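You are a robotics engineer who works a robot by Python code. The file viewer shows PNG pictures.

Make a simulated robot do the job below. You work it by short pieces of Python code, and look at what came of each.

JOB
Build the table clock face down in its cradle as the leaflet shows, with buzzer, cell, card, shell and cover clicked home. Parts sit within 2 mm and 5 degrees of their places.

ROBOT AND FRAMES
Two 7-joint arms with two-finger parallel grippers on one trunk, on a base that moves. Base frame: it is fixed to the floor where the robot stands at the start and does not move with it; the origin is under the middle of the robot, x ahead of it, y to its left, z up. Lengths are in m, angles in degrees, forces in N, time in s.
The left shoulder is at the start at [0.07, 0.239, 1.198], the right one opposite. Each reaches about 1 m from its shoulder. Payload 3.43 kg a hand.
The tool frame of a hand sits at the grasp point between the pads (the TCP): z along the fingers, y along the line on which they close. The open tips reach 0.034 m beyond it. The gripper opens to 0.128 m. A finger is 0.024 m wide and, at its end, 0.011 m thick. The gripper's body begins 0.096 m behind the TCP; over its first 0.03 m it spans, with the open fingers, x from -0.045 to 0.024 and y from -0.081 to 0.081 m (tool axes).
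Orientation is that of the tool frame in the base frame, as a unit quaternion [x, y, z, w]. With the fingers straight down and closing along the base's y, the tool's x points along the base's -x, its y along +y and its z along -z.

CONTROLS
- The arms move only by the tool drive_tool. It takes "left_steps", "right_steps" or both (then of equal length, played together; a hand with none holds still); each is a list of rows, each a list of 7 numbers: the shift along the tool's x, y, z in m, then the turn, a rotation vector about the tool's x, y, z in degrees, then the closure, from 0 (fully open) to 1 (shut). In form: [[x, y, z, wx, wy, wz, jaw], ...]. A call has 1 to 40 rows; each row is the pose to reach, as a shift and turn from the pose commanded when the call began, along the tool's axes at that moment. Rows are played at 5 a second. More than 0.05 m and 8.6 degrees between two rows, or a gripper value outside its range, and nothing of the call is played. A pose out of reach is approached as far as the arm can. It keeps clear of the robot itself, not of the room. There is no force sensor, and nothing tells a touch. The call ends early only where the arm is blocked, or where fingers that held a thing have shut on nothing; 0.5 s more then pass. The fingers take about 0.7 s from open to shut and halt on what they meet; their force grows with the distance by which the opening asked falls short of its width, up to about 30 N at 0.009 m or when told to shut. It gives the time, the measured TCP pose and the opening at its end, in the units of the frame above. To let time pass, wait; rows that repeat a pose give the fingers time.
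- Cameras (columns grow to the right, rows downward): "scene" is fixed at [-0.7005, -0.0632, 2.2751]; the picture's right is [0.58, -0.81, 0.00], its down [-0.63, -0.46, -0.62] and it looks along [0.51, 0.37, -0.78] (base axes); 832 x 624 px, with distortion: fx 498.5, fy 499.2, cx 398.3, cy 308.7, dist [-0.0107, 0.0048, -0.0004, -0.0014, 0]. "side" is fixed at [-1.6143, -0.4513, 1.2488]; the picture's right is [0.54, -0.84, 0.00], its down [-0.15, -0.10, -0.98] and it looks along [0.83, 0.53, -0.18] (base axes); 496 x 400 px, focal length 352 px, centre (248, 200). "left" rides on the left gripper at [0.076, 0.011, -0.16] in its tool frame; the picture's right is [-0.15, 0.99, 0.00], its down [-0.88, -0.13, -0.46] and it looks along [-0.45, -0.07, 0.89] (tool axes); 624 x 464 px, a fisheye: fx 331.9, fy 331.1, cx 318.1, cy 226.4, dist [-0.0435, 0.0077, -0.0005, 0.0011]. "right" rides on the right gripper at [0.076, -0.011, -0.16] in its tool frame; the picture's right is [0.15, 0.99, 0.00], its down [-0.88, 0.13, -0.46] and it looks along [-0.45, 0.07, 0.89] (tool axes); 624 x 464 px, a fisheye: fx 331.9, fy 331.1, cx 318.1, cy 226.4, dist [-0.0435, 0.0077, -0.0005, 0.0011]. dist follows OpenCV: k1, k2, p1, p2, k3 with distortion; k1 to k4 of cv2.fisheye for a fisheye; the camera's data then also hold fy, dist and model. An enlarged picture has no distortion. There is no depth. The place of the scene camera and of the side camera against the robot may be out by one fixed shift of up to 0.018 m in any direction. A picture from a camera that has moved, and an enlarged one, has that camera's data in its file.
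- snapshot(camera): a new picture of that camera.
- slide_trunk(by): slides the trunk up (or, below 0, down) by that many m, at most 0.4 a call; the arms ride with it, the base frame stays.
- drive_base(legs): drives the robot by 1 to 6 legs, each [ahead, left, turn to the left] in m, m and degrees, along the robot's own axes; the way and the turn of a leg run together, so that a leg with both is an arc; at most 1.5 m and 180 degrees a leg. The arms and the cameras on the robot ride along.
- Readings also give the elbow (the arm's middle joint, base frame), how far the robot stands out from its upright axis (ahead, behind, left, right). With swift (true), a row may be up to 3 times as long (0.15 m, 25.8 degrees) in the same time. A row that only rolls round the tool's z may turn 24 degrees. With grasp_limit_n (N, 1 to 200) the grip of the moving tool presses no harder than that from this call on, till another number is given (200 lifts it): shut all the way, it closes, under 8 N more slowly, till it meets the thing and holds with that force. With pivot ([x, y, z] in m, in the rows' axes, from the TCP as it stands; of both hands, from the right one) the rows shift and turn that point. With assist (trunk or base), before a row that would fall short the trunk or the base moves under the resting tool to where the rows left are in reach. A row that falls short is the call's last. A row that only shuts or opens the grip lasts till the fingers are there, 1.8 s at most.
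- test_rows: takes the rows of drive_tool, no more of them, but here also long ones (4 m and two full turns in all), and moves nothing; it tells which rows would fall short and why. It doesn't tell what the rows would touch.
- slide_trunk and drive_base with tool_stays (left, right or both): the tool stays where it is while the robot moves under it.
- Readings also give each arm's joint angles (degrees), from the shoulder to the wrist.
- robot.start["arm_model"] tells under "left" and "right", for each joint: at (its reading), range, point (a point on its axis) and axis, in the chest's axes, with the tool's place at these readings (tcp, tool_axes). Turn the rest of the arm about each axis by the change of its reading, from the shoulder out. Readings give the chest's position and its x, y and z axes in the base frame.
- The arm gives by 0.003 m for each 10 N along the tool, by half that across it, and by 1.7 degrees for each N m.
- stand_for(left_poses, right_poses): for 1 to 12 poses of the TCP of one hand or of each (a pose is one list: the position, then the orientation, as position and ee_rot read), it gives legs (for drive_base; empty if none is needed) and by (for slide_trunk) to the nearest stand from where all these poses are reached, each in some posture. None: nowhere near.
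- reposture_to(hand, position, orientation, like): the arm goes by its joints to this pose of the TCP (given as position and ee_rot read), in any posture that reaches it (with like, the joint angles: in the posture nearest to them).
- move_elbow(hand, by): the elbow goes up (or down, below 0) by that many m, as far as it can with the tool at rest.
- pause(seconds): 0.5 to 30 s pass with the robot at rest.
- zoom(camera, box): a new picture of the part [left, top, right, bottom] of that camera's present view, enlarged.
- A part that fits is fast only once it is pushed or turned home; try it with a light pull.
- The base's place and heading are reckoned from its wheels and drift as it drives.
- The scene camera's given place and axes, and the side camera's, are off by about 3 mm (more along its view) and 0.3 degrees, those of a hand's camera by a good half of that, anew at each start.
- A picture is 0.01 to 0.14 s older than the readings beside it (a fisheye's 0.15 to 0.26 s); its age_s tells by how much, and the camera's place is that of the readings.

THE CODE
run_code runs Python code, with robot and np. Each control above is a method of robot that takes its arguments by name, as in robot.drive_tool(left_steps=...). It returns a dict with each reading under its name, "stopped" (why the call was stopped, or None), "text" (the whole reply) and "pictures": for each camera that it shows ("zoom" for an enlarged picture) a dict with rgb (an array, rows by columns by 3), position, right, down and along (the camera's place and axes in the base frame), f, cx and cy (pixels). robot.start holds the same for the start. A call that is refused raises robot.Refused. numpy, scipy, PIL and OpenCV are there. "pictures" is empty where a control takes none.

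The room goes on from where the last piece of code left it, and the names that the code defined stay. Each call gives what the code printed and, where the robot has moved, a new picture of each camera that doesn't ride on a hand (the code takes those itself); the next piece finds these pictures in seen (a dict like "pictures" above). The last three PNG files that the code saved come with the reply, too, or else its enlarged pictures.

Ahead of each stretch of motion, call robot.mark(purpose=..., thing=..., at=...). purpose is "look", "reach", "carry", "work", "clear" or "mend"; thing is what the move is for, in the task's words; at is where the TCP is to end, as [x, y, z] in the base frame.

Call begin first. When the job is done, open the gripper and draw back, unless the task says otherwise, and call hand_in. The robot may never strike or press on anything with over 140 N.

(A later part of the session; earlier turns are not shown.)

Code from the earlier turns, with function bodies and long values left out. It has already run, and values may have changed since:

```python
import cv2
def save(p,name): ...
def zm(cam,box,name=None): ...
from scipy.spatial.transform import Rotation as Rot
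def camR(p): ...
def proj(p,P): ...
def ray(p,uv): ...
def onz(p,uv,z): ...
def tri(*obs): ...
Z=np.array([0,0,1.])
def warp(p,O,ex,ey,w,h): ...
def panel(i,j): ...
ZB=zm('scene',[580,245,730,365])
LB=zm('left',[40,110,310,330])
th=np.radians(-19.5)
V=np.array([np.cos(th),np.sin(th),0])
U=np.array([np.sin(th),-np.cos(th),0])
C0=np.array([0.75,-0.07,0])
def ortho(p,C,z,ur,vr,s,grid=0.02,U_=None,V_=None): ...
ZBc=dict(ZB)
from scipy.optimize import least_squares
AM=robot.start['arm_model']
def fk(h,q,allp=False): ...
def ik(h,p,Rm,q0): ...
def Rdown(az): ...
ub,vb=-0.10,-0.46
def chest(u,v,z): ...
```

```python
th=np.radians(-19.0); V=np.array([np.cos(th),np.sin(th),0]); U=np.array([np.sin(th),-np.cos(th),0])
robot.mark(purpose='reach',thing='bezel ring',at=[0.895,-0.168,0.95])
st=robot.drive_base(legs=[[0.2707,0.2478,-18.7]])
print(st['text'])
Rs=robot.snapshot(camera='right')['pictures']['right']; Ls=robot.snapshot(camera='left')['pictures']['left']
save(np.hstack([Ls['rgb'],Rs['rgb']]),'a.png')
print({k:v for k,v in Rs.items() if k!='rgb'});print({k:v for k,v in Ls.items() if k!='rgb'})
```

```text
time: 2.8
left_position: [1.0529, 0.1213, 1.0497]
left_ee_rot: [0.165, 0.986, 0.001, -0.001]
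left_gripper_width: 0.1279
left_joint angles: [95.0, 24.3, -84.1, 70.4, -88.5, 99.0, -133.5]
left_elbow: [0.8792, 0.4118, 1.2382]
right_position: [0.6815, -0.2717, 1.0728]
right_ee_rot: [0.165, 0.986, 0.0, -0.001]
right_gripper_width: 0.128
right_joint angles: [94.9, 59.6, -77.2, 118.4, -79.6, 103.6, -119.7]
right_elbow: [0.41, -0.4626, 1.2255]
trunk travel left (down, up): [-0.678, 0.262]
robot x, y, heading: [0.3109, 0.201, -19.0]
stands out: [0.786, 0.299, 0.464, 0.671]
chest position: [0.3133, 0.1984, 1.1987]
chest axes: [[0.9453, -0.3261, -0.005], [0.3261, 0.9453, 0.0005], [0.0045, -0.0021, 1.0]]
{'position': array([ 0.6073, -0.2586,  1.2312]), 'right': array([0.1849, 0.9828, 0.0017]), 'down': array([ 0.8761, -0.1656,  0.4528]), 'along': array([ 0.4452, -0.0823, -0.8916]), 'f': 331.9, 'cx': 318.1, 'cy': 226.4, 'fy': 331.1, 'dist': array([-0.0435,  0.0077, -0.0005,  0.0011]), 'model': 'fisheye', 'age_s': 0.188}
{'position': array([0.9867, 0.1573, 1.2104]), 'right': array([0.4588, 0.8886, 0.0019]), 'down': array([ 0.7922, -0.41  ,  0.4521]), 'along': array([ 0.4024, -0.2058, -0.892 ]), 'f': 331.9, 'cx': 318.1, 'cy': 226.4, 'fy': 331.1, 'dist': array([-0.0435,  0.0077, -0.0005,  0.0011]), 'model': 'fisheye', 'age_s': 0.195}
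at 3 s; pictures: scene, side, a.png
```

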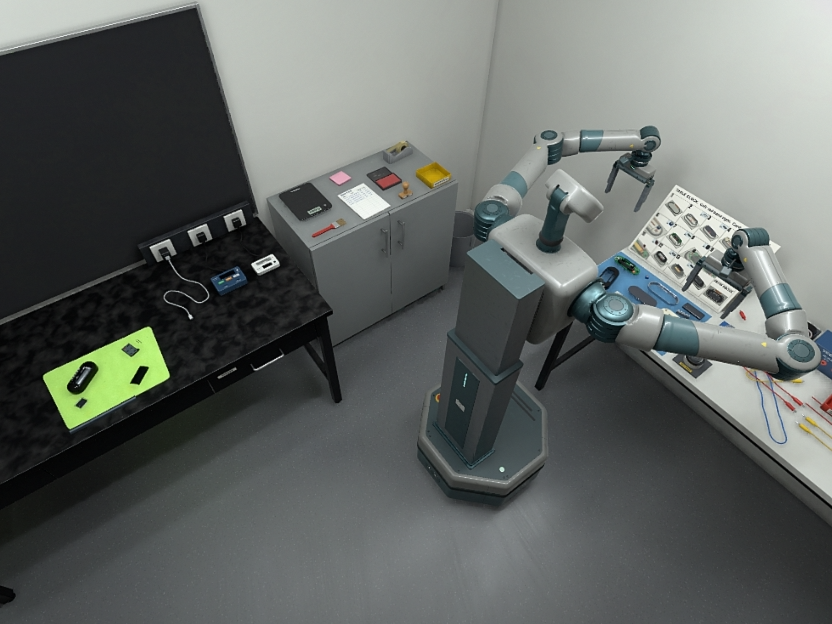

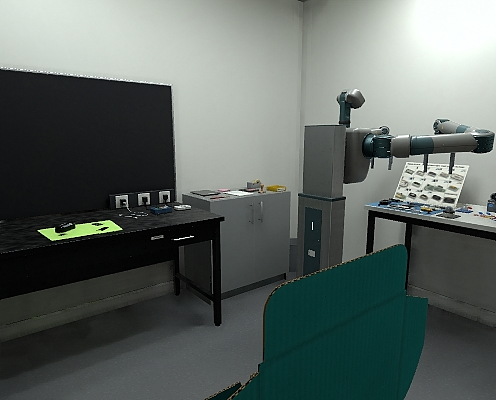

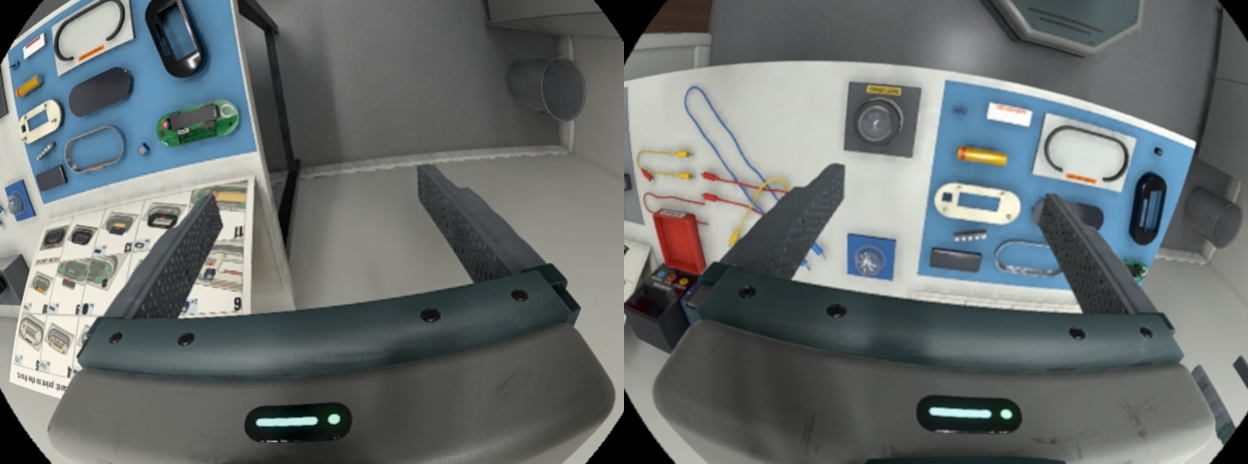

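```python
import time
def W(u,v,z): return np.array([C0[0],C0[1],0])+U*u/1000+V*v/1000+Z*z/1000   # table frame in mm -> base
def T(P):
    P=np.asarray(P,float)-np.array([C0[0],C0[1],0]); return np.stack([P@U,P@V,P@Z],-1)*1000
def WW(A):
    A=np.asarray(A,float); return np.array([C0[0],C0[1],0])+A@np.array([U,V,Z])/1000
def zat(cam,snap,c,r):
    "enlarged picture round table point c (mm) with radius r (mm)"
    P=W(*c); o=np.array(snap['position']); d=P-o; d/=np.linalg.norm(d)
    a=np.cross(d,snap['down']); a/=np.linalg.norm(a); b=np.cross(d,a)
    uv=proj(snap,[P+(a*np.cos(t)+b*np.sin(t))*r/1000 for t in np.linspace(0,6.28,16)])
    h,w=snap['rgb'].shape[:2]
    box=[max(0,int(uv[:,0].min())),max(0,int(uv[:,1].min())),min(w,int(uv[:,0].max())+1),min(h,int(uv[:,1].max())+1)]
    return zm(cam,box)
parts=dict(cradle=((10,0,815),90),bezel=((45,170,815),75),lens=((10,92,818),70),frame=((152,97,818),70),disp=((135,-31,813),40),cube=((-43,188,813),25),pcb=((-133,178,820),70),buz=((-114,-39,813),25),keys=((152,145,815),35),cell=((160,28,817),42),card=((196,-28,815),25),shell=((-133,58,822),72),cover=((165,193,813),50))
t0=time.time()
CAP={}
def capture(name,cam,names,st):
    s=robot.snapshot(camera=cam)['pictures'][cam]; c={'snap':s,'st':st,'cam':cam}
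    for n in names:
        try: c[n]=zat(cam,s,*parts[n])
        except Exception as e: print(name,n,str(e)[:80])
    CAP[name]=c; return c
capture('R0','right',parts,st); capture('L0','left',parts,st)
print(time.time()-t0)
def sheet(ims,name,cols=3,size=None):
    ims=[(i['rgb'] if isinstance(i,dict) else i) for i in ims]
    if size: ims=[cv2.resize(i,(size,int(size*i.shape[0]/i.shape[1])),interpolation=cv2.INTER_AREA if size<i.shape[1] else cv2.INTER_CUBIC) for i in ims]
    h=max(i.shape[0] for i in ims);w=max(i.shape[1] for i in ims)
    rows=(len(ims)+cols-1)//cols; out=np.zeros((h*rows,w*min(cols,len(ims)),3),np.uint8)
    for k,i in enumerate(ims): out[(k//cols)*h:(k//cols)*h+i.shape[0],(k%cols)*w:(k%cols)*w+i.shape[1]]=i
    save(out,name)
sheet([CAP['R0'][n] for n in ('cradle','bezel','frame','cover')],'a.png',2)
sheet([CAP['L0'][n] for n in ('cradle','bezel','pcb','shell')],'b.png',2)
sheet([CAP['R0'][n] for n in ('card','keys','shell','cell')],'c.png',2)
```

```text
L0 buz -9 is not a number from 0 to 464
58.422584772109985
at 3 s; pictures: a.png, b.png, c.png
```

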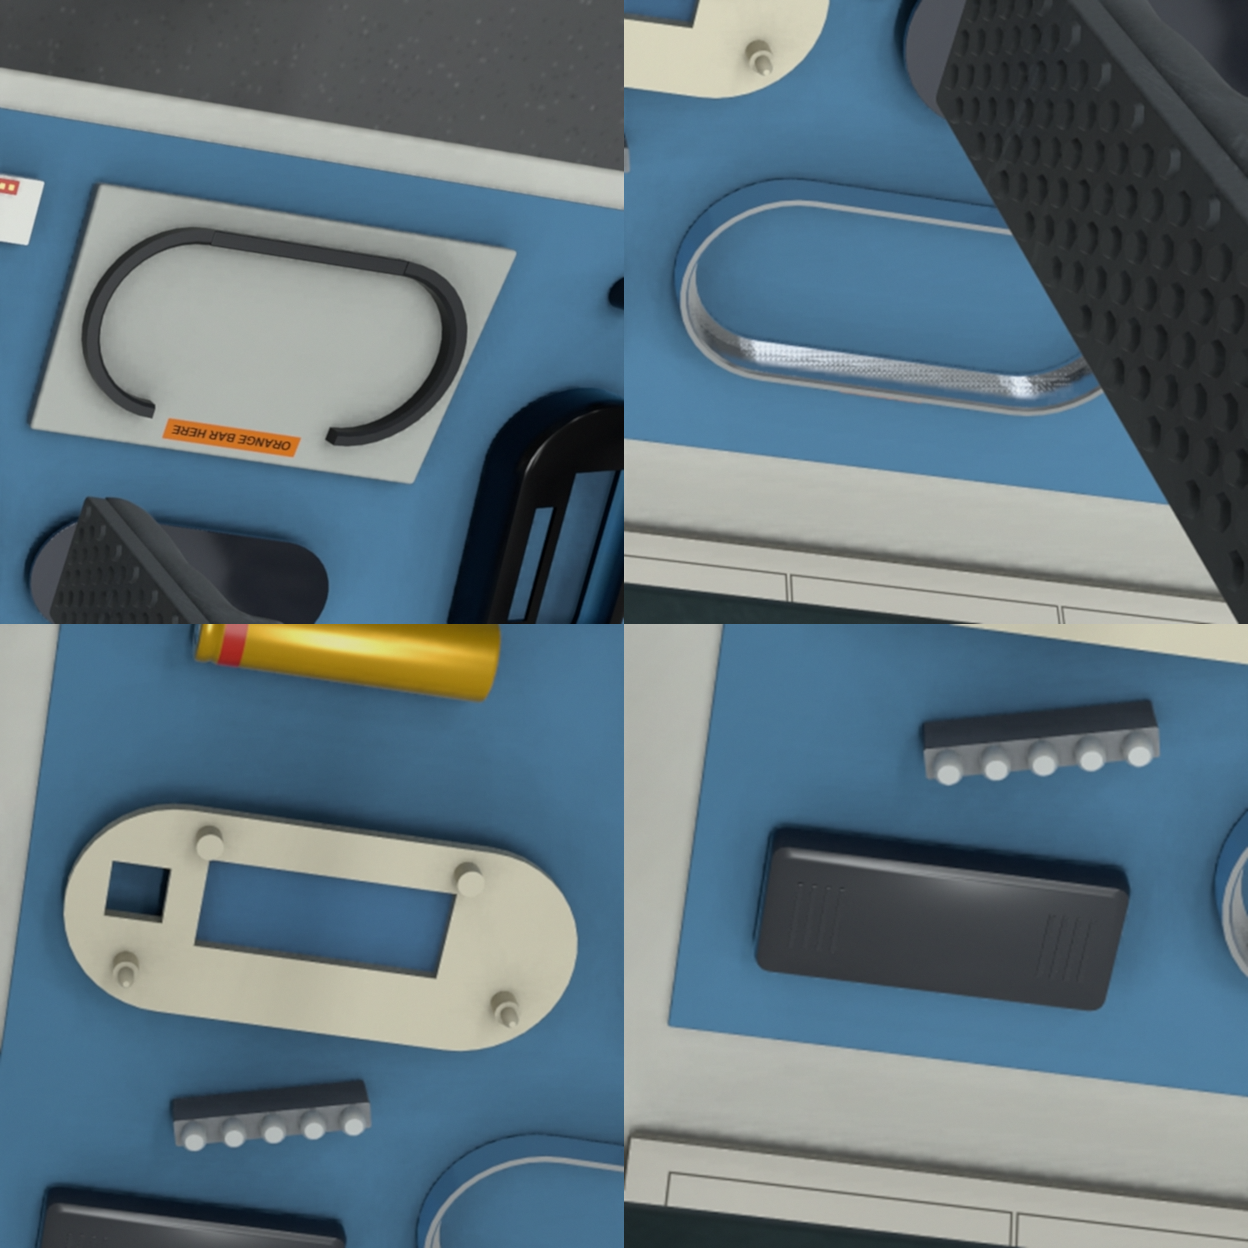

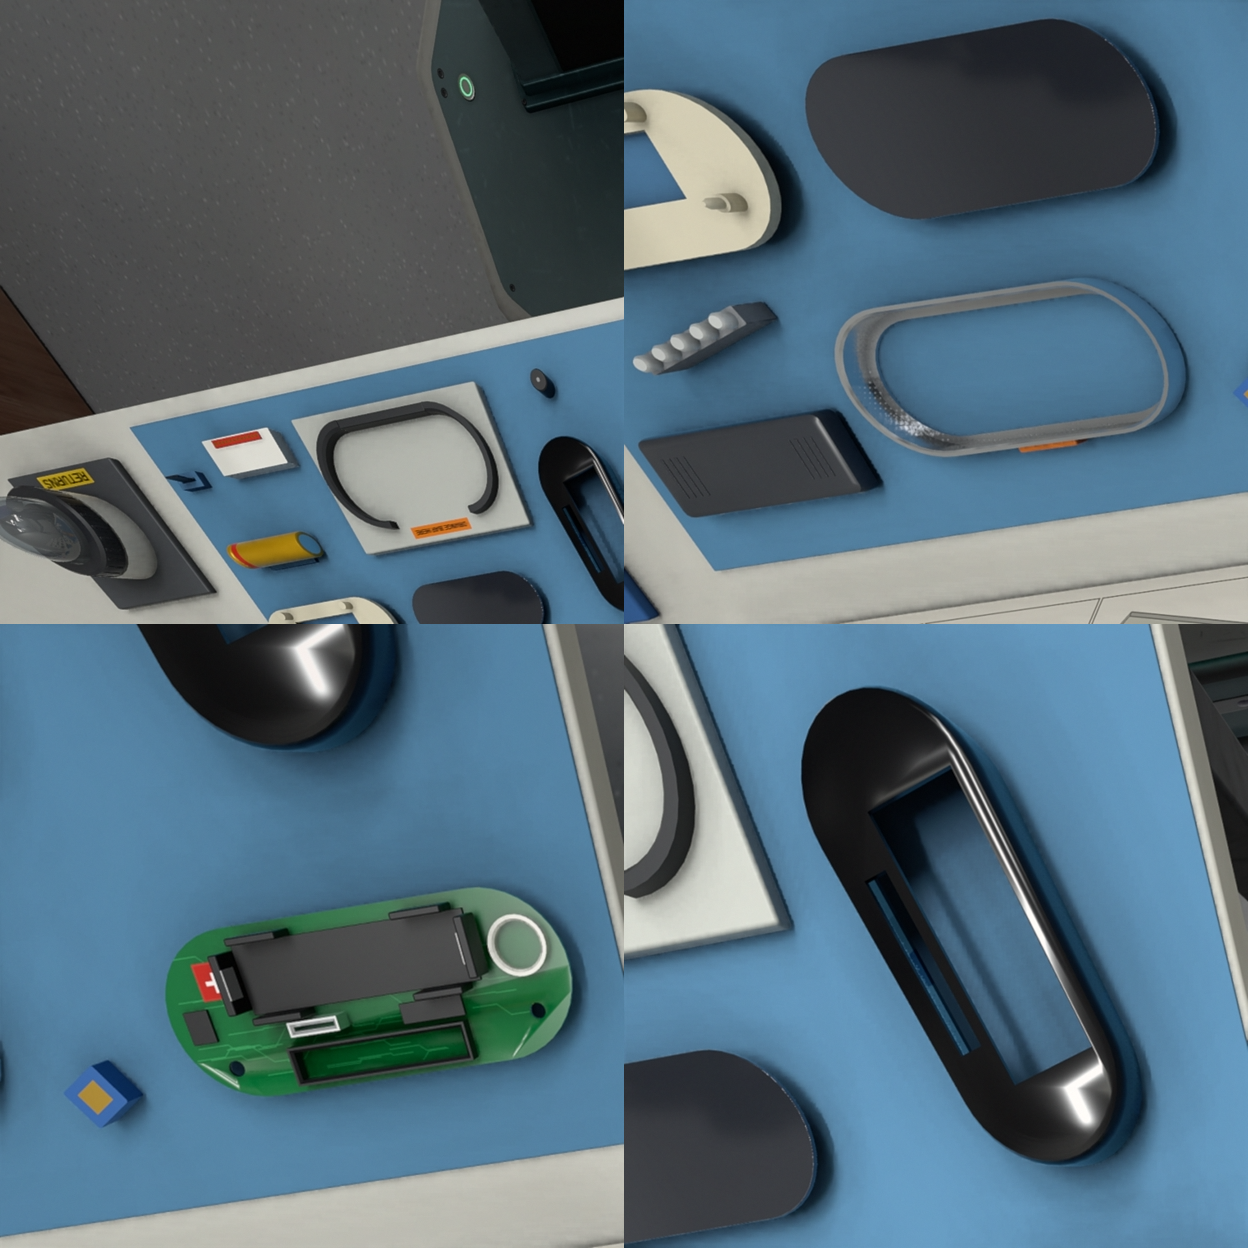

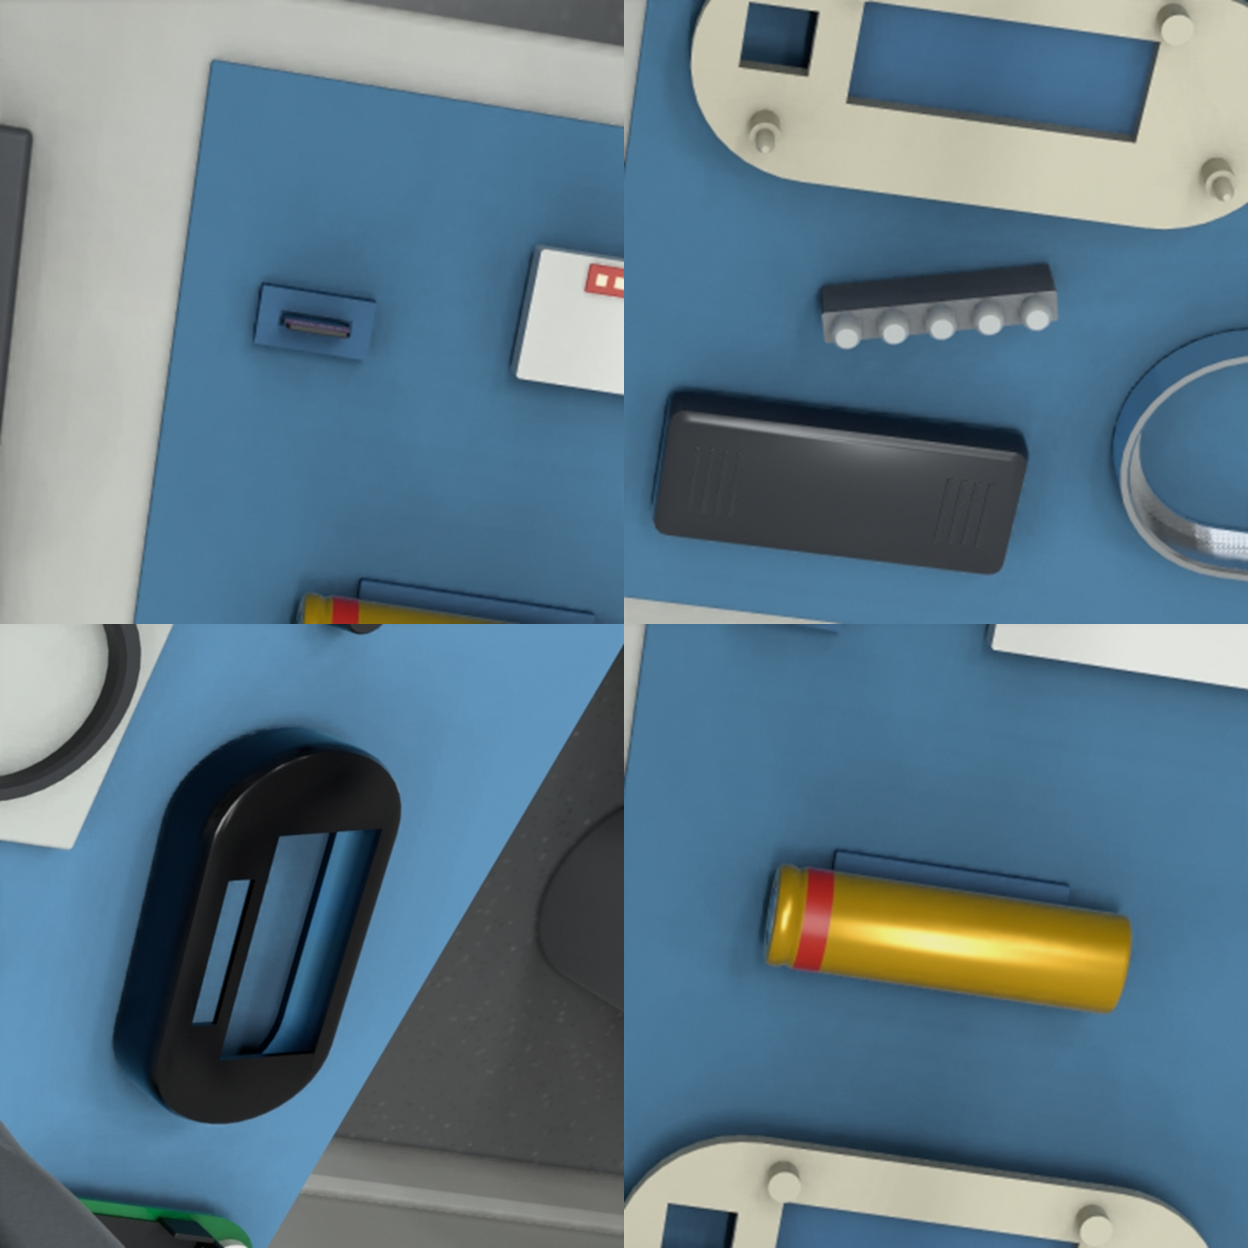

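```python
from scipy.spatial.transform import Slerp
BT=np.c_[U,V,Z]   # table axes in base
def Rd(yaw=0.):  # fingers down, table frame; yaw 0: camera on the left (tool x=-u), closing along v
    a=np.radians(180+yaw); x=np.array([np.cos(a),np.sin(a),0]); z=np.array([0,0,-1.]); return np.c_[x,np.cross(z,x),z]
def meas(st,h): return T(st[h+'_position']), BT.T@Rot.from_quat(st[h+'_ee_rot']).as_matrix()
CMD={h:list(meas(st,h))+[128.] for h in('left','right')}
def jawv(w): return float(np.clip(1-w/128.,0,1))
def path(h,wps,blend=25.):
    "dense path through waypoints (p,R,width) with rounded corners"
    P=[np.array(CMD[h][0],float)];Rr=[CMD[h][1]];J=[CMD[h][2]]
    for w in wps:
        P.append(np.array(w[0],float)); Rr.append(Rr[-1] if w[1] is None else w[1]); J.append(J[-1] if w[2] is None else w[2])
    n=len(P)-1; s=np.linspace(0,n,400*n+1); P=np.array(P)
    pos=np.c_[[np.interp(s,range(n+1),P[:,k]) for k in range(3)]].T
    for i in range(1,n):
        la,lb=np.linalg.norm(P[i]-P[i-1]),np.linalg.norm(P[i+1]-P[i])
        if min(la,lb)<1e-6: continue
        r=min(blend,la*.45,lb*.45); a,b=r/la,r/lb; m=(s>i-a)&(s<i+b); t=((s[m]-(i-a))/(a+b))[:,None]
        pos[m]=(1-t)**2*(P[i]+(P[i-1]-P[i])*a)+2*t*(1-t)*P[i]+t*t*(P[i]+(P[i+1]-P[i])*b)
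    rot=Slerp(range(n+1),Rot.from_matrix(Rr))(s); return pos,rot,np.interp(s,range(n+1),J)
def plan(h,wps,vmax=40.,wmax=7.8,n=None,blend=25.,nmin=2):
    pos,rot,jaw=path(h,wps,blend)
    c=np.maximum(np.linalg.norm(np.diff(pos,axis=0),axis=1)/vmax,np.degrees((rot[1:]*rot[:-1].inv()).magnitude())/wmax)+1e-6
    c=np.r_[0,np.cumsum(c)]
    if n is None: n=max(nmin,int(np.ceil(c[-1]+min(3,2*np.sqrt(c[-1])))))
    sp=np.minimum(1,np.minimum((np.arange(n)+1)/3.,(n-np.arange(n))/4.)); f=np.cumsum(sp)/sp.sum()
    idx=np.clip(np.searchsorted(c,f*c[-1]),0,len(c)-1); idx[-1]=len(c)-1
    p0,R0,_=CMD[h]
    rows=[list(map(float,np.r_[R0.T@(pos[i]-p0)/1000,Rot.from_matrix(R0.T@rot[i].as_matrix()).as_rotvec(degrees=True),jawv(jaw[i])])) for i in idx]
    return rows,[pos[-1],rot[len(c)-1].as_matrix(),jaw[-1]]
LOG=[]
def report(h):
    p,Rm=meas(st,h); print(h,'cmd',CMD[h][0].round(2),'meas-cmd',(p-CMD[h][0]).round(1),Rot.from_matrix(Rm@CMD[h][1].T).as_rotvec(degrees=True).round(2),'w',st[h+'_gripper_width'],'q',st[h+'_joint angles'])
def go(right=None,left=None,limit=None,**kw):
    global st
    pl={h:plan(h,w,**kw) for h,w in(('right',right),('left',left)) if w}
    if len(pl)==2:
        kw['n']=max(len(v[0]) for v in pl.values()); pl={h:plan(h,w,**kw) for h,w in(('right',right),('left',left))}
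    a={h+'_steps':v[0] for h,v in pl.items()}
    if limit: a['grasp_limit_n']=limit
    st=robot.drive_tool(**a)
    for h,v in pl.items(): CMD[h]=v[1]; report(h)
    LOG.append(({h:list(CMD[h]) for h in CMD},{k:v for k,v in st.items() if k!='pictures'}))
    if st['stopped']: print('STOPPED',st['stopped'])
    print('t',st['time'],'rows',len(next(iter(pl.values()))[0]))
def Robs(azv,el):
    a=np.radians(azv); el=np.radians(el); zt=np.array([np.cos(a)*np.cos(el),np.sin(a)*np.cos(el),-np.sin(el)]); xt=Z-zt*zt[2]; xt/=np.linalg.norm(xt); return np.c_[xt,np.cross(zt,xt),zt]
print(CMD)
Ro=Robs(14,4); Rmid=Slerp([0,1],Rot.from_matrix([CMD['left'][1],Ro]))(0.6).as_matrix()
wl=[((-310,40,945),Rmid,128),((-265,-65,840),Ro,128)]
wr=[((60,70,950),Rd(0),100)]
rl=plan('left',wl,blend=90)[0]; rr=plan('right',wr,n=len(rl))[0]
print(len(rl)); print(robot.test_rows(left_steps=rl,right_steps=rr)['text'])
save(ortho(CAP['L0']['snap'],C0,0.809,(-.3,.26),(-.1,.28),1800),'a.png')
save(ortho(CAP['R0']['snap'],C0,0.809,(-.3,.26),(-.1,.28),1800),'b.png')
```

```text
{'left': [array([-279.4923,  224.1164, 1049.7   ]), array([[ 0.    , -1.    , -0.0016],
       [-1.    ,  0.    , -0.0023],
       [ 0.0023,  0.0016, -1.    ]]), 128.0], 'right': [array([ 213.0125,    0.8991, 1072.8   ]), array([[-0.    , -1.    ,  0.0003],
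       [-1.    ,  0.    , -0.002 ],
       [ 0.002 , -0.0003, -1.    ]]), 128.0]}
20
every row is in reach
at 3 s; pictures: scene, side, a.png, b.png
```

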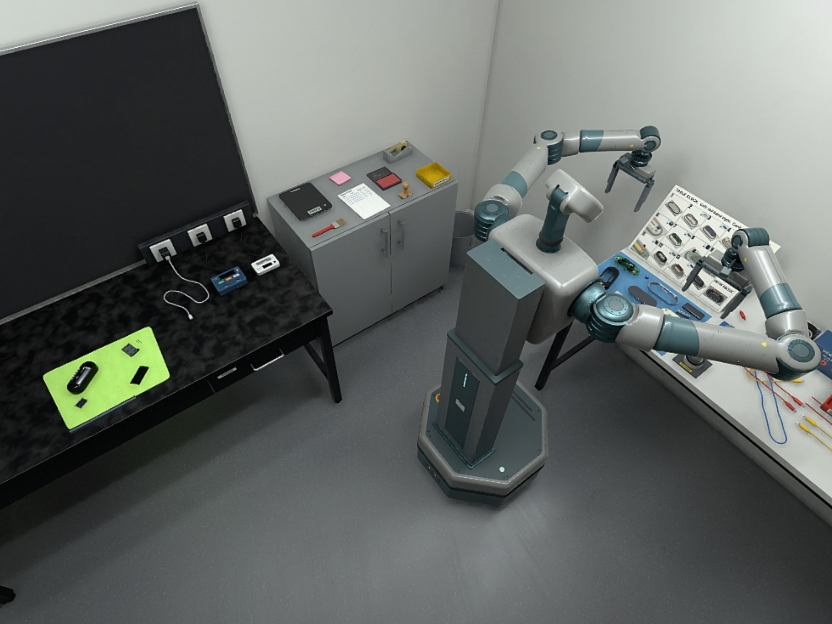

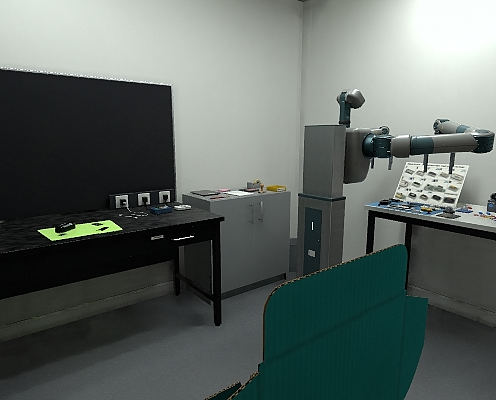

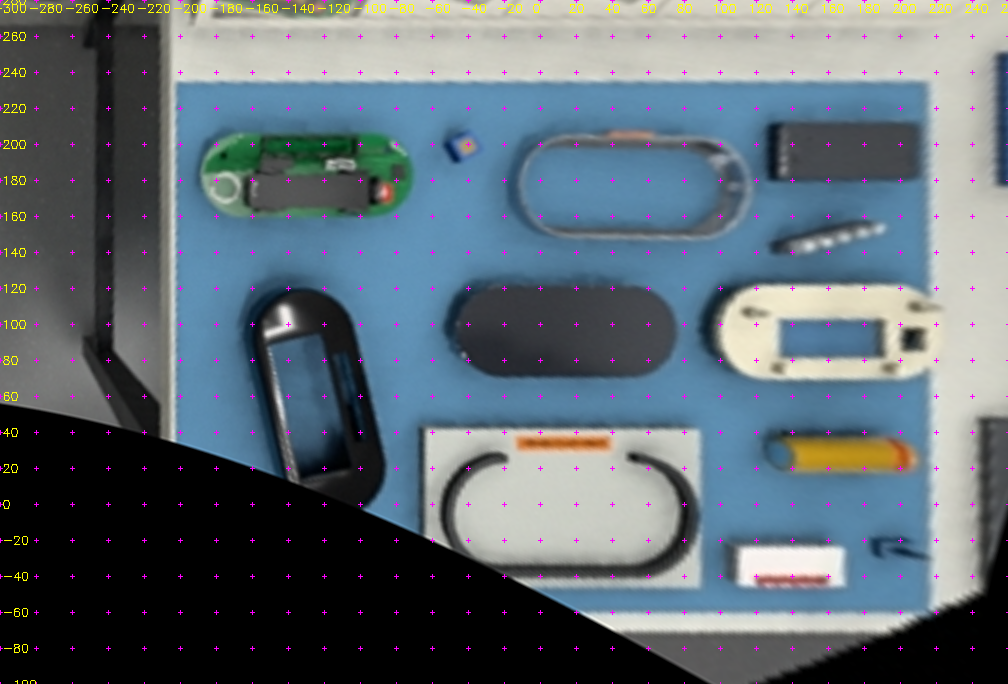

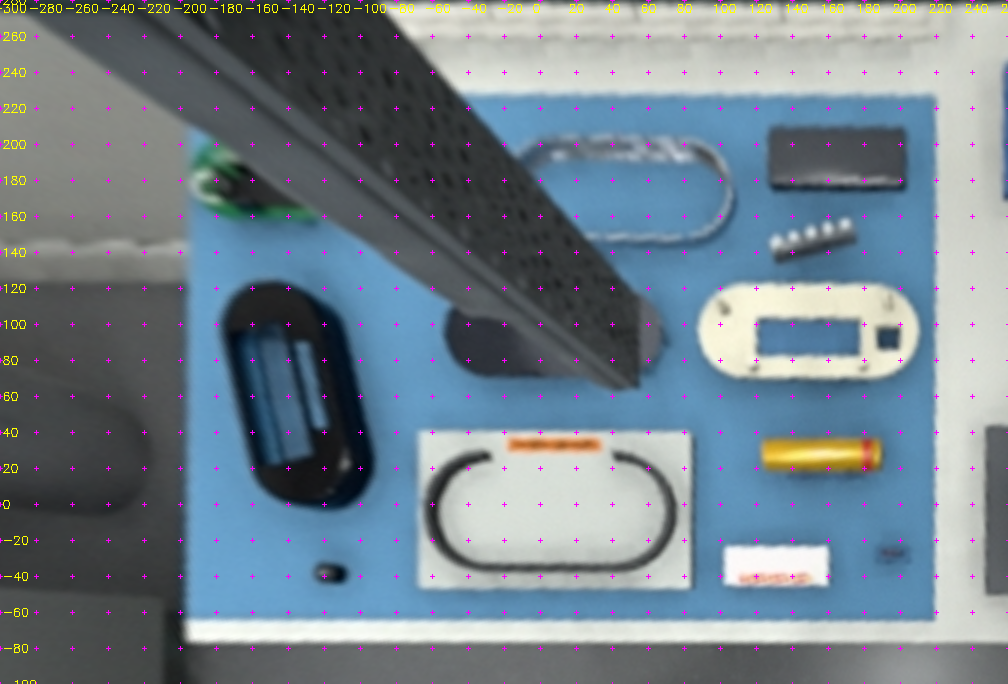

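```python
def mark(purpose,thing,p): robot.mark(purpose=purpose,thing=thing,at=[float(x) for x in W(*p)])
wl=[((-310,40,945),Rmid,128),((-265,-65,838),Ro,128)]
wr=[((55,85,945),Rd(0),100)]
mark('reach','bezel ring',(55,85,945))
go(right=wr,left=wl,blend=90)
print(st['text'])
capture('R1','right',[n for n in parts if n not in('pcb','buz','shell')],st); capture('L1','left',parts,st)
sheet([CAP['R1']['snap'],CAP['L1']['snap']],'a.png',2)
sheet([CAP['R1'][n] for n in ('cradle','bezel','frame','lens')],'b.png',2)
sheet([CAP['L1'][n] for n in ('cradle','bezel','pcb','shell')],'c.png',2)
```

```text
right cmd [ 55.  85. 945.] meas-cmd [-0.2 -0.7  1.9] [-0.12  0.23 -0.22] w 0.1017 q [85.2, 36.8, -85.3, 105.3, -93.2, 92.4, -21.6]
left cmd [-265.  -65.  838.] meas-cmd [-1.8 -0.8  0.7] [-0.03 -0.11  0.07] w 0.1279 q [14.8, 60.3, -53.4, 113.3, -20.4, 30.4, -117.4]
t 8.3 rows 20
time: 8.3
left_position: [0.7746, 0.2037, 0.8387]
left_ee_rot: [-0.494, 0.538, -0.461, -0.503]
left_gripper_width: 0.1279
left_joint angles: [14.8, 60.3, -53.4, 113.3, -20.4, 30.4, -117.4]
left_elbow: [0.6442, 0.7204, 0.9778]
right_position: [0.8119, -0.1493, 0.9469]
right_ee_rot: [0.815, 0.579, 0.001, -0.002]
right_gripper_width: 0.1017
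right_joint angles: [85.2, 36.8, -85.3, 105.3, -93.2, 92.4, -21.6]
right_elbow: [0.564, -0.3825, 1.1704]
left joints allow a turn about the tool's z of: [90.0, -360.0]
right joints allow a turn about the tool's z of: [190.0, -150.0]
trunk travel left (down, up): [-0.678, 0.262]
robot x, y, heading: [0.3109, 0.201, -19.0]
stands out: [0.658, 0.299, 0.684, 0.54]
chest position: [0.3122, 0.2015, 1.1971]
chest axes: [[0.9453, -0.3263, -0.0034], [0.3263, 0.9453, -0.0007], [0.0034, -0.0005, 1.0]]
at 8 s; pictures: scene, side, a.png, b.png, c.png
```

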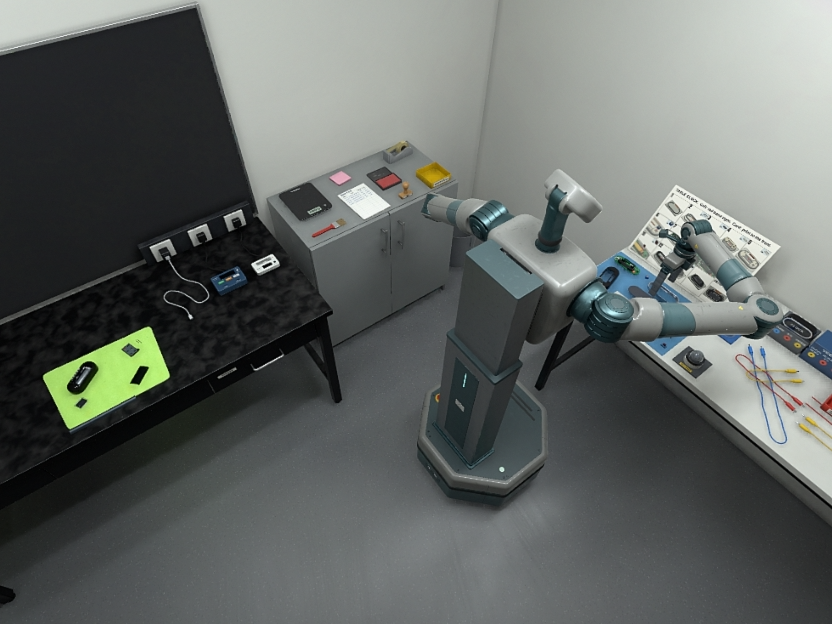

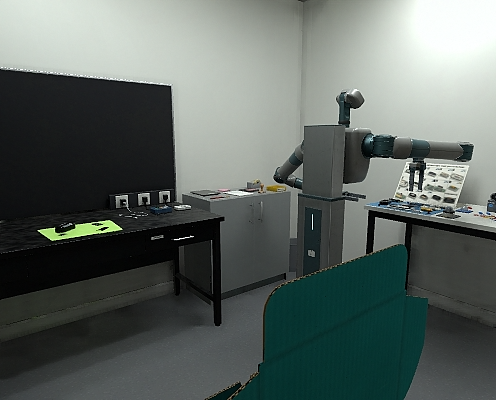

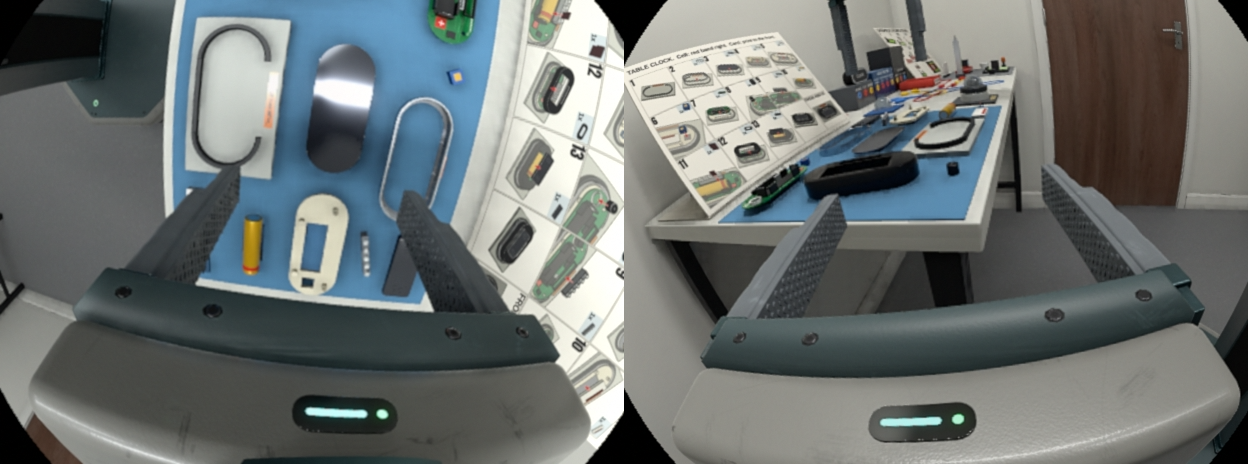

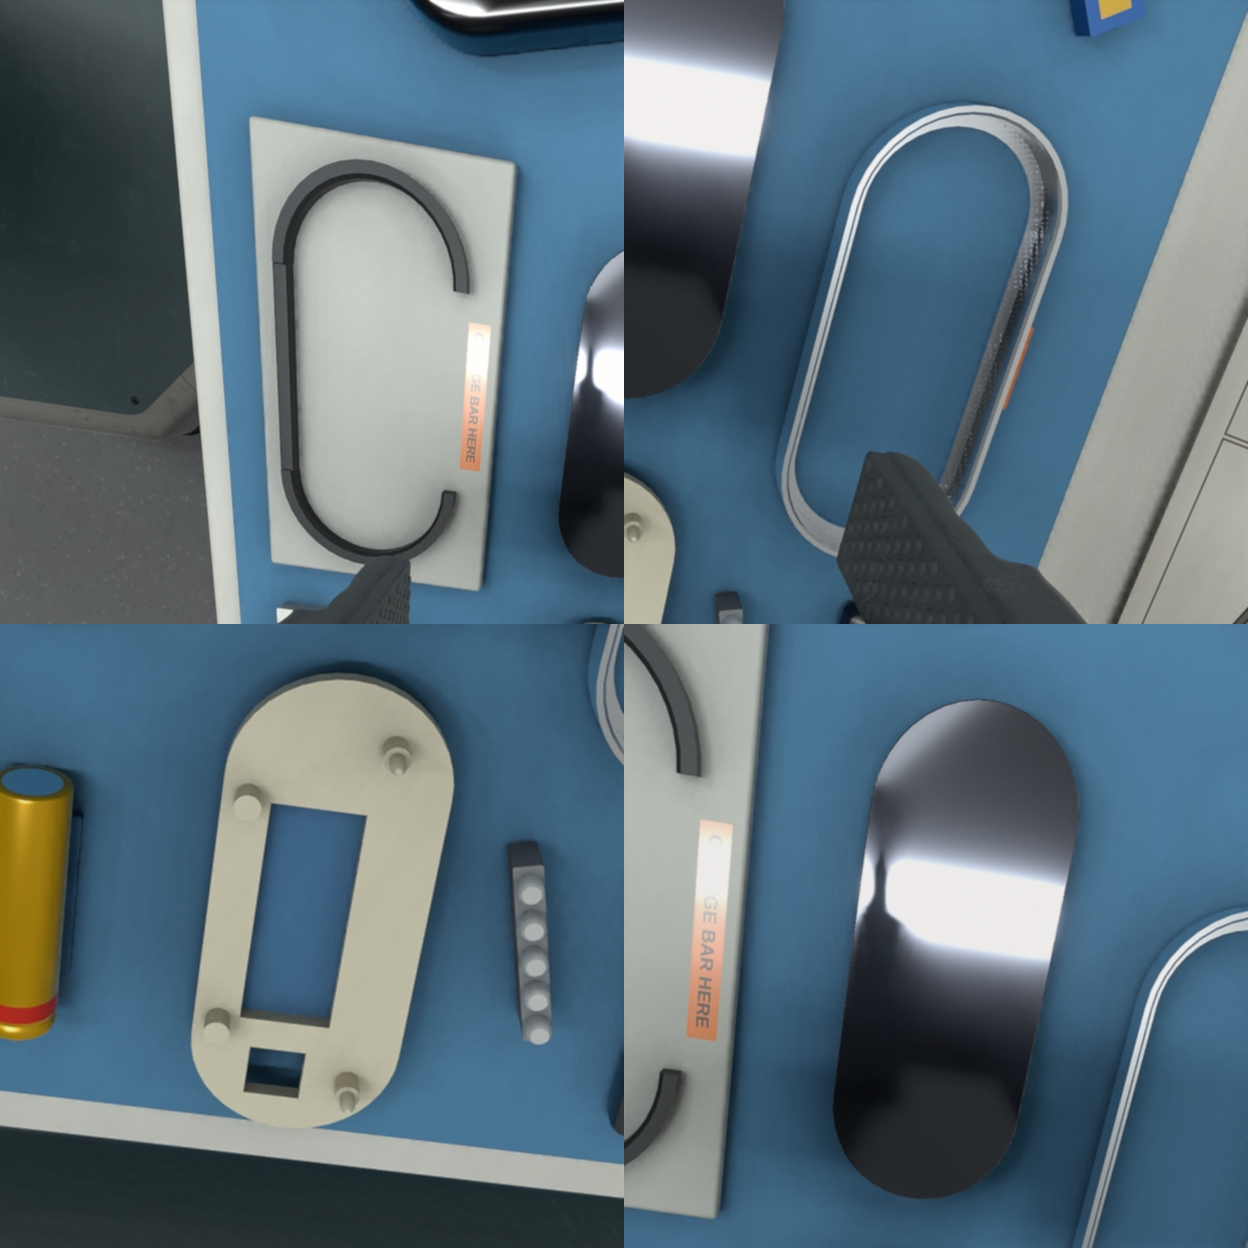

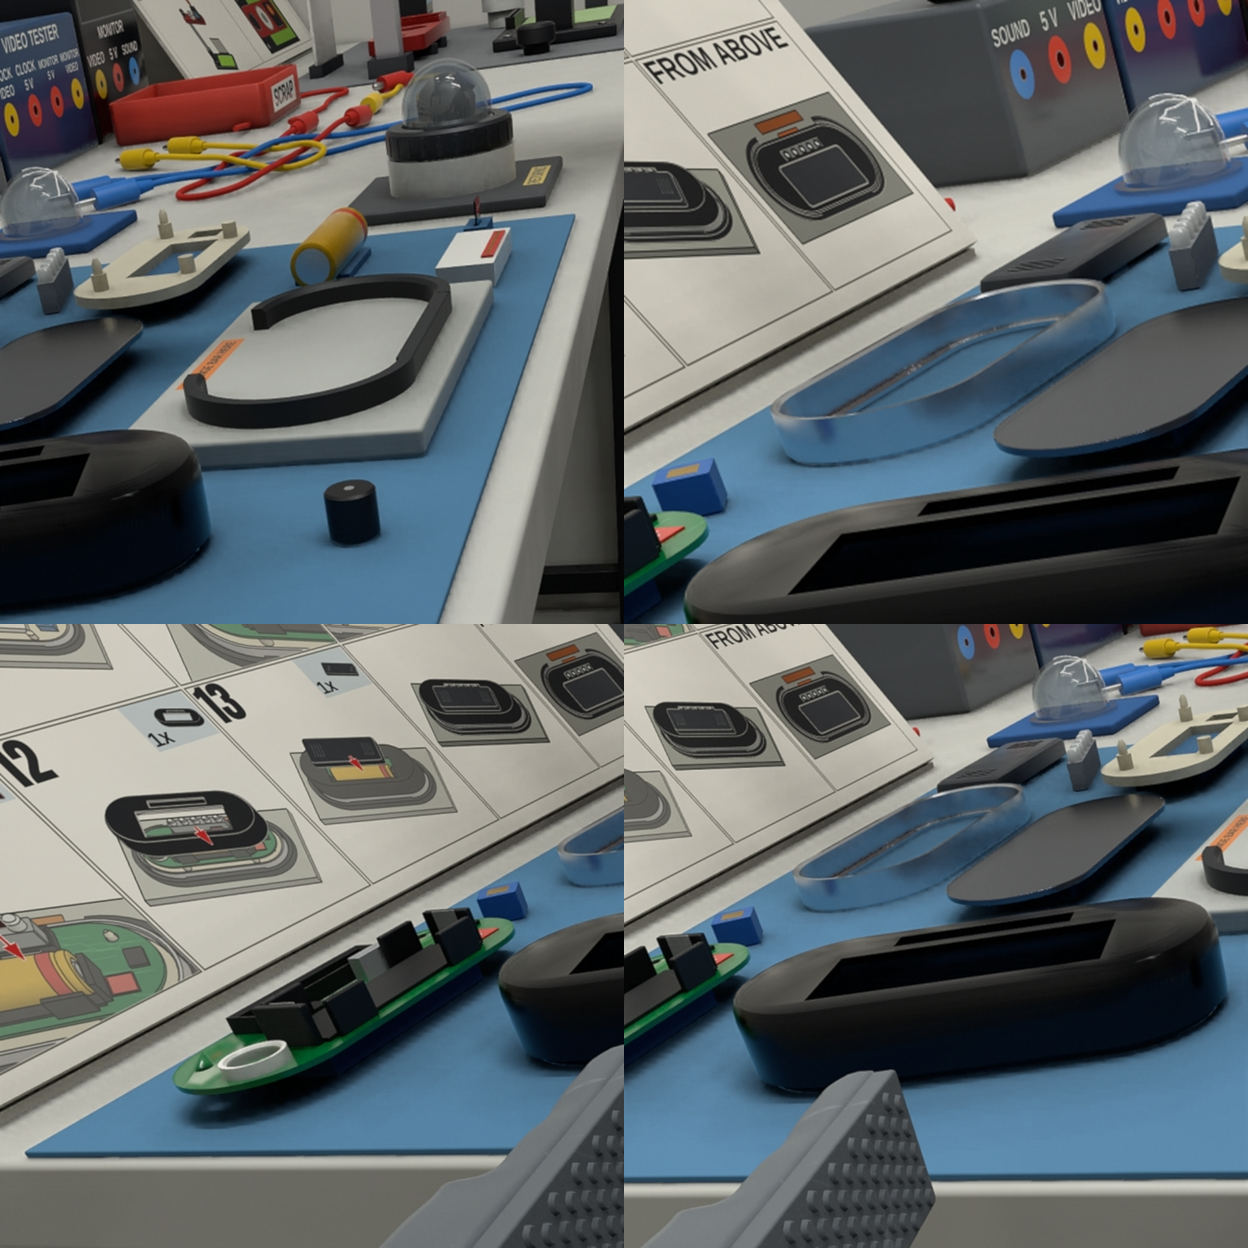

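```python
def given(c): s=c['snap']; return T(s['position']), BT.T@camR(s)
def pose(c): return c.get('pose') or given(c)
def pj(c,tile,P,ps=None):
    o,Rm=ps or pose(c); t=c[tile] if isinstance(tile,str) else tile; q=(np.atleast_2d(np.asarray(P,float))-o)@Rm
    return np.c_[t['f']*q[:,0]/q[:,2]+t['cx'],t['f']*q[:,1]/q[:,2]+t['cy']]
def ry(c,tile,uv):
    o,Rm=pose(c); t=c[tile] if isinstance(tile,str) else tile; d=Rm@np.array([(uv[0]-t['cx'])/t['f'],(uv[1]-t['cy'])/t['f'],1]); return o,d/np.linalg.norm(d)
OBS={('R0','cradle'):dict(pNR=(100,184),pNL=(516,251),pFL=(412,483),pFR=(33,428),lNR=(168,418),lFR=(163,438),lFL=(294,457),lNL=(301,437)),
('R0','frame'):dict(wFR=(194,321),wFL=(437,354),sNR=(112,237),sNL=(171,245),sFL=(163,299),sFR=(104,291),poR=(209,221),poL=(470,259),piR=(126,359),piL=(514,399)),
('R0','cover'):dict(mFR=(45,402),kR=(324,150),kL=(515,131)),('R0','card'):dict(mNR=(213,60)),
('L0','cradle'):dict(pNR=(292,421),pNL=(476,382),pFL=(530,524),pFR=(368,553),lNR=(411,527),lFR=(416,539),lFL=(473,529),lNL=(468,517),mNR=(131,427),bz=(540,379)),
('L0','bezel'):dict(mFR=(96,570),kR=(17,361),kL=(93,323)),
('R1','cradle'):dict(pNL=(250,117),pFL=(514,163),pFR=(479,590),pNR=(272,561),lNL=(469,323),lFL=(491,325),lFR=(479,472),lNR=(459,469)),
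('R1','frame'):dict(wFL=(367,191),wFR=(330,403),sNL=(251,423),sFL=(306,429),sFR=(298,474),sNR=(244,467),poL=(248,183),poR=(217,404),piL=(399,145),piR=(348,484),kL=(531,270),kR=(539,411)),
('L1','cradle'):dict(pNL=(424,431),pNR=(492,282),bz=(349,488),mNR=(575,215),piL=(95,259),piR=(162,211),lFL=(175,390),lFR=(223,341),lNR=(245,339))}
def tri2(rays):
    A=np.zeros((3,3));b=np.zeros(3)
    for o,d in rays: M=np.eye(3)-np.outer(d,d);A+=M;b+=M@o
    P=np.linalg.solve(A,b); return P,[round(float(np.linalg.norm(np.cross(P-o,d))),2) for o,d in rays]
def BA(OBS,views):
    names=sorted({k for d in OBS.values() for k in d})
    names=[n for n in names if len({v for (v,t),d in OBS.items() if n in d})>1]
    P0=np.array([tri2([ry(CAP[v],t,d[n]) for (v,t),d in OBS.items() if n in d])[0] for n in names])
    nv=len(views)
    def ps(x,i):
        o,Rm=given(CAP[views[i]]); m=x[0:6] if CAP[views[i]]['cam']=='right' else x[6:12]; e=x[12+6*i:18+6*i]
        return o+Rm@m[:3]+e[:3], Rot.from_rotvec(e[3:],degrees=True).as_matrix()@Rm@Rot.from_rotvec(m[3:],degrees=True).as_matrix()
    def f(x):
        P=x[12+6*nv:].reshape(-1,3); r=[x[:12]/np.tile([1.5]*3+[.2]*3,2),x[12:12+6*nv]/np.tile([1]*3+[.15]*3,nv)]
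        pp=[ps(x,i) for i in range(nv)]
        for (v,t),d in OBS.items():
            ks=[k for k in d if k in names]
            if ks: r.append((pj(CAP[v],t,P[[names.index(k) for k in ks]],pp[views.index(v)])-np.array([d[k] for k in ks])).ravel()/0.8)
        return np.concatenate(r)
    s=least_squares(f,np.r_[np.zeros(12+6*nv),P0.ravel()],loss='soft_l1',f_scale=2)
    print('mount',s.x[:12].round(2)); print(s.x[12:12+6*nv].reshape(-1,6).round(2)); print('rms px',.8*s.fun[12+6*nv:].std(),.8*abs(s.fun[12+6*nv:]).max())
    for i,v in enumerate(views): CAP[v]['pose']=ps(s.x,i)
    return dict(zip(names,s.x[12+6*nv:].reshape(-1,3).round(2)))
LM=BA(OBS,['R0','L0','R1','L1'])
for k,v in LM.items(): print(k,v)
for v in CAP:
    p,Rm=meas(CAP[v]['st'],CAP[v]['cam']); o,Rc=given(CAP[v]); print(v,(Rm.T@(o-p)).round(2),Rot.from_matrix(Rm.T@Rc).as_rotvec(degrees=True).round(2))
```

```text
mount [-1.05 -0.45 -0.72 -0.03 -0.04 -0.03 -1.01 -1.36  0.26 -0.02  0.13  0.06]
[[ 0.39  0.15  0.69  0.03  0.01 -0.  ]
 [-0.19 -0.71  0.01 -0.01  0.05 -0.01]
 [-0.4  -0.1  -0.48 -0.03  0.01  0.01]
 [ 0.21  0.65 -0.2  -0.03  0.03 -0.02]]
rms px 0.4352387525711901 2.4718523681171405
bz [-118.16  -37.56  814.64]
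kL [133.77 142.22 819.73]
kR [171.2  151.86 819.92]
lFL [-17.66  37.93 810.51]
lFR [ 34.34  37.73 810.58]
lNL [-17.3   29.92 810.32]
lNR [ 34.57  29.97 810.4 ]
mFR [220.05 235.75 800.64]
mNR [219.72 -64.06 802.08]
pFL [-66.94  41.43 809.61]
pFR [ 83.39  41.23 810.14]
pNL [-67.   -45.71 809.32]
pNR [ 83.9  -45.75 809.55]
piL [104.14 106.47 827.08]
piR [194.26 109.5  826.46]
poL [120.6   76.21 821.  ]
poR [180.43  76.11 819.75]
sFL [187.33  98.19 815.72]
sFR [201.12  98.16 815.65]
sNL [187.62  84.78 815.56]
sNR [201.2   84.79 815.34]
wFL [121.42 102.72 815.63]
wFR [179.26 102.86 815.24]
R0 [  74.73  -11.82 -158.25] [-22.34 -19.16  80.05]
L0 [  74.68   12.75 -160.51] [-20.03 -23.11  96.29]
R1 [  76.13  -11.3  -159.28] [-22.3  -19.26  79.98]
L1 [  75.68   12.48 -158.52] [-19.98 -23.18  96.44]
at 8 s; pictures: none, as the robot has not moved
```

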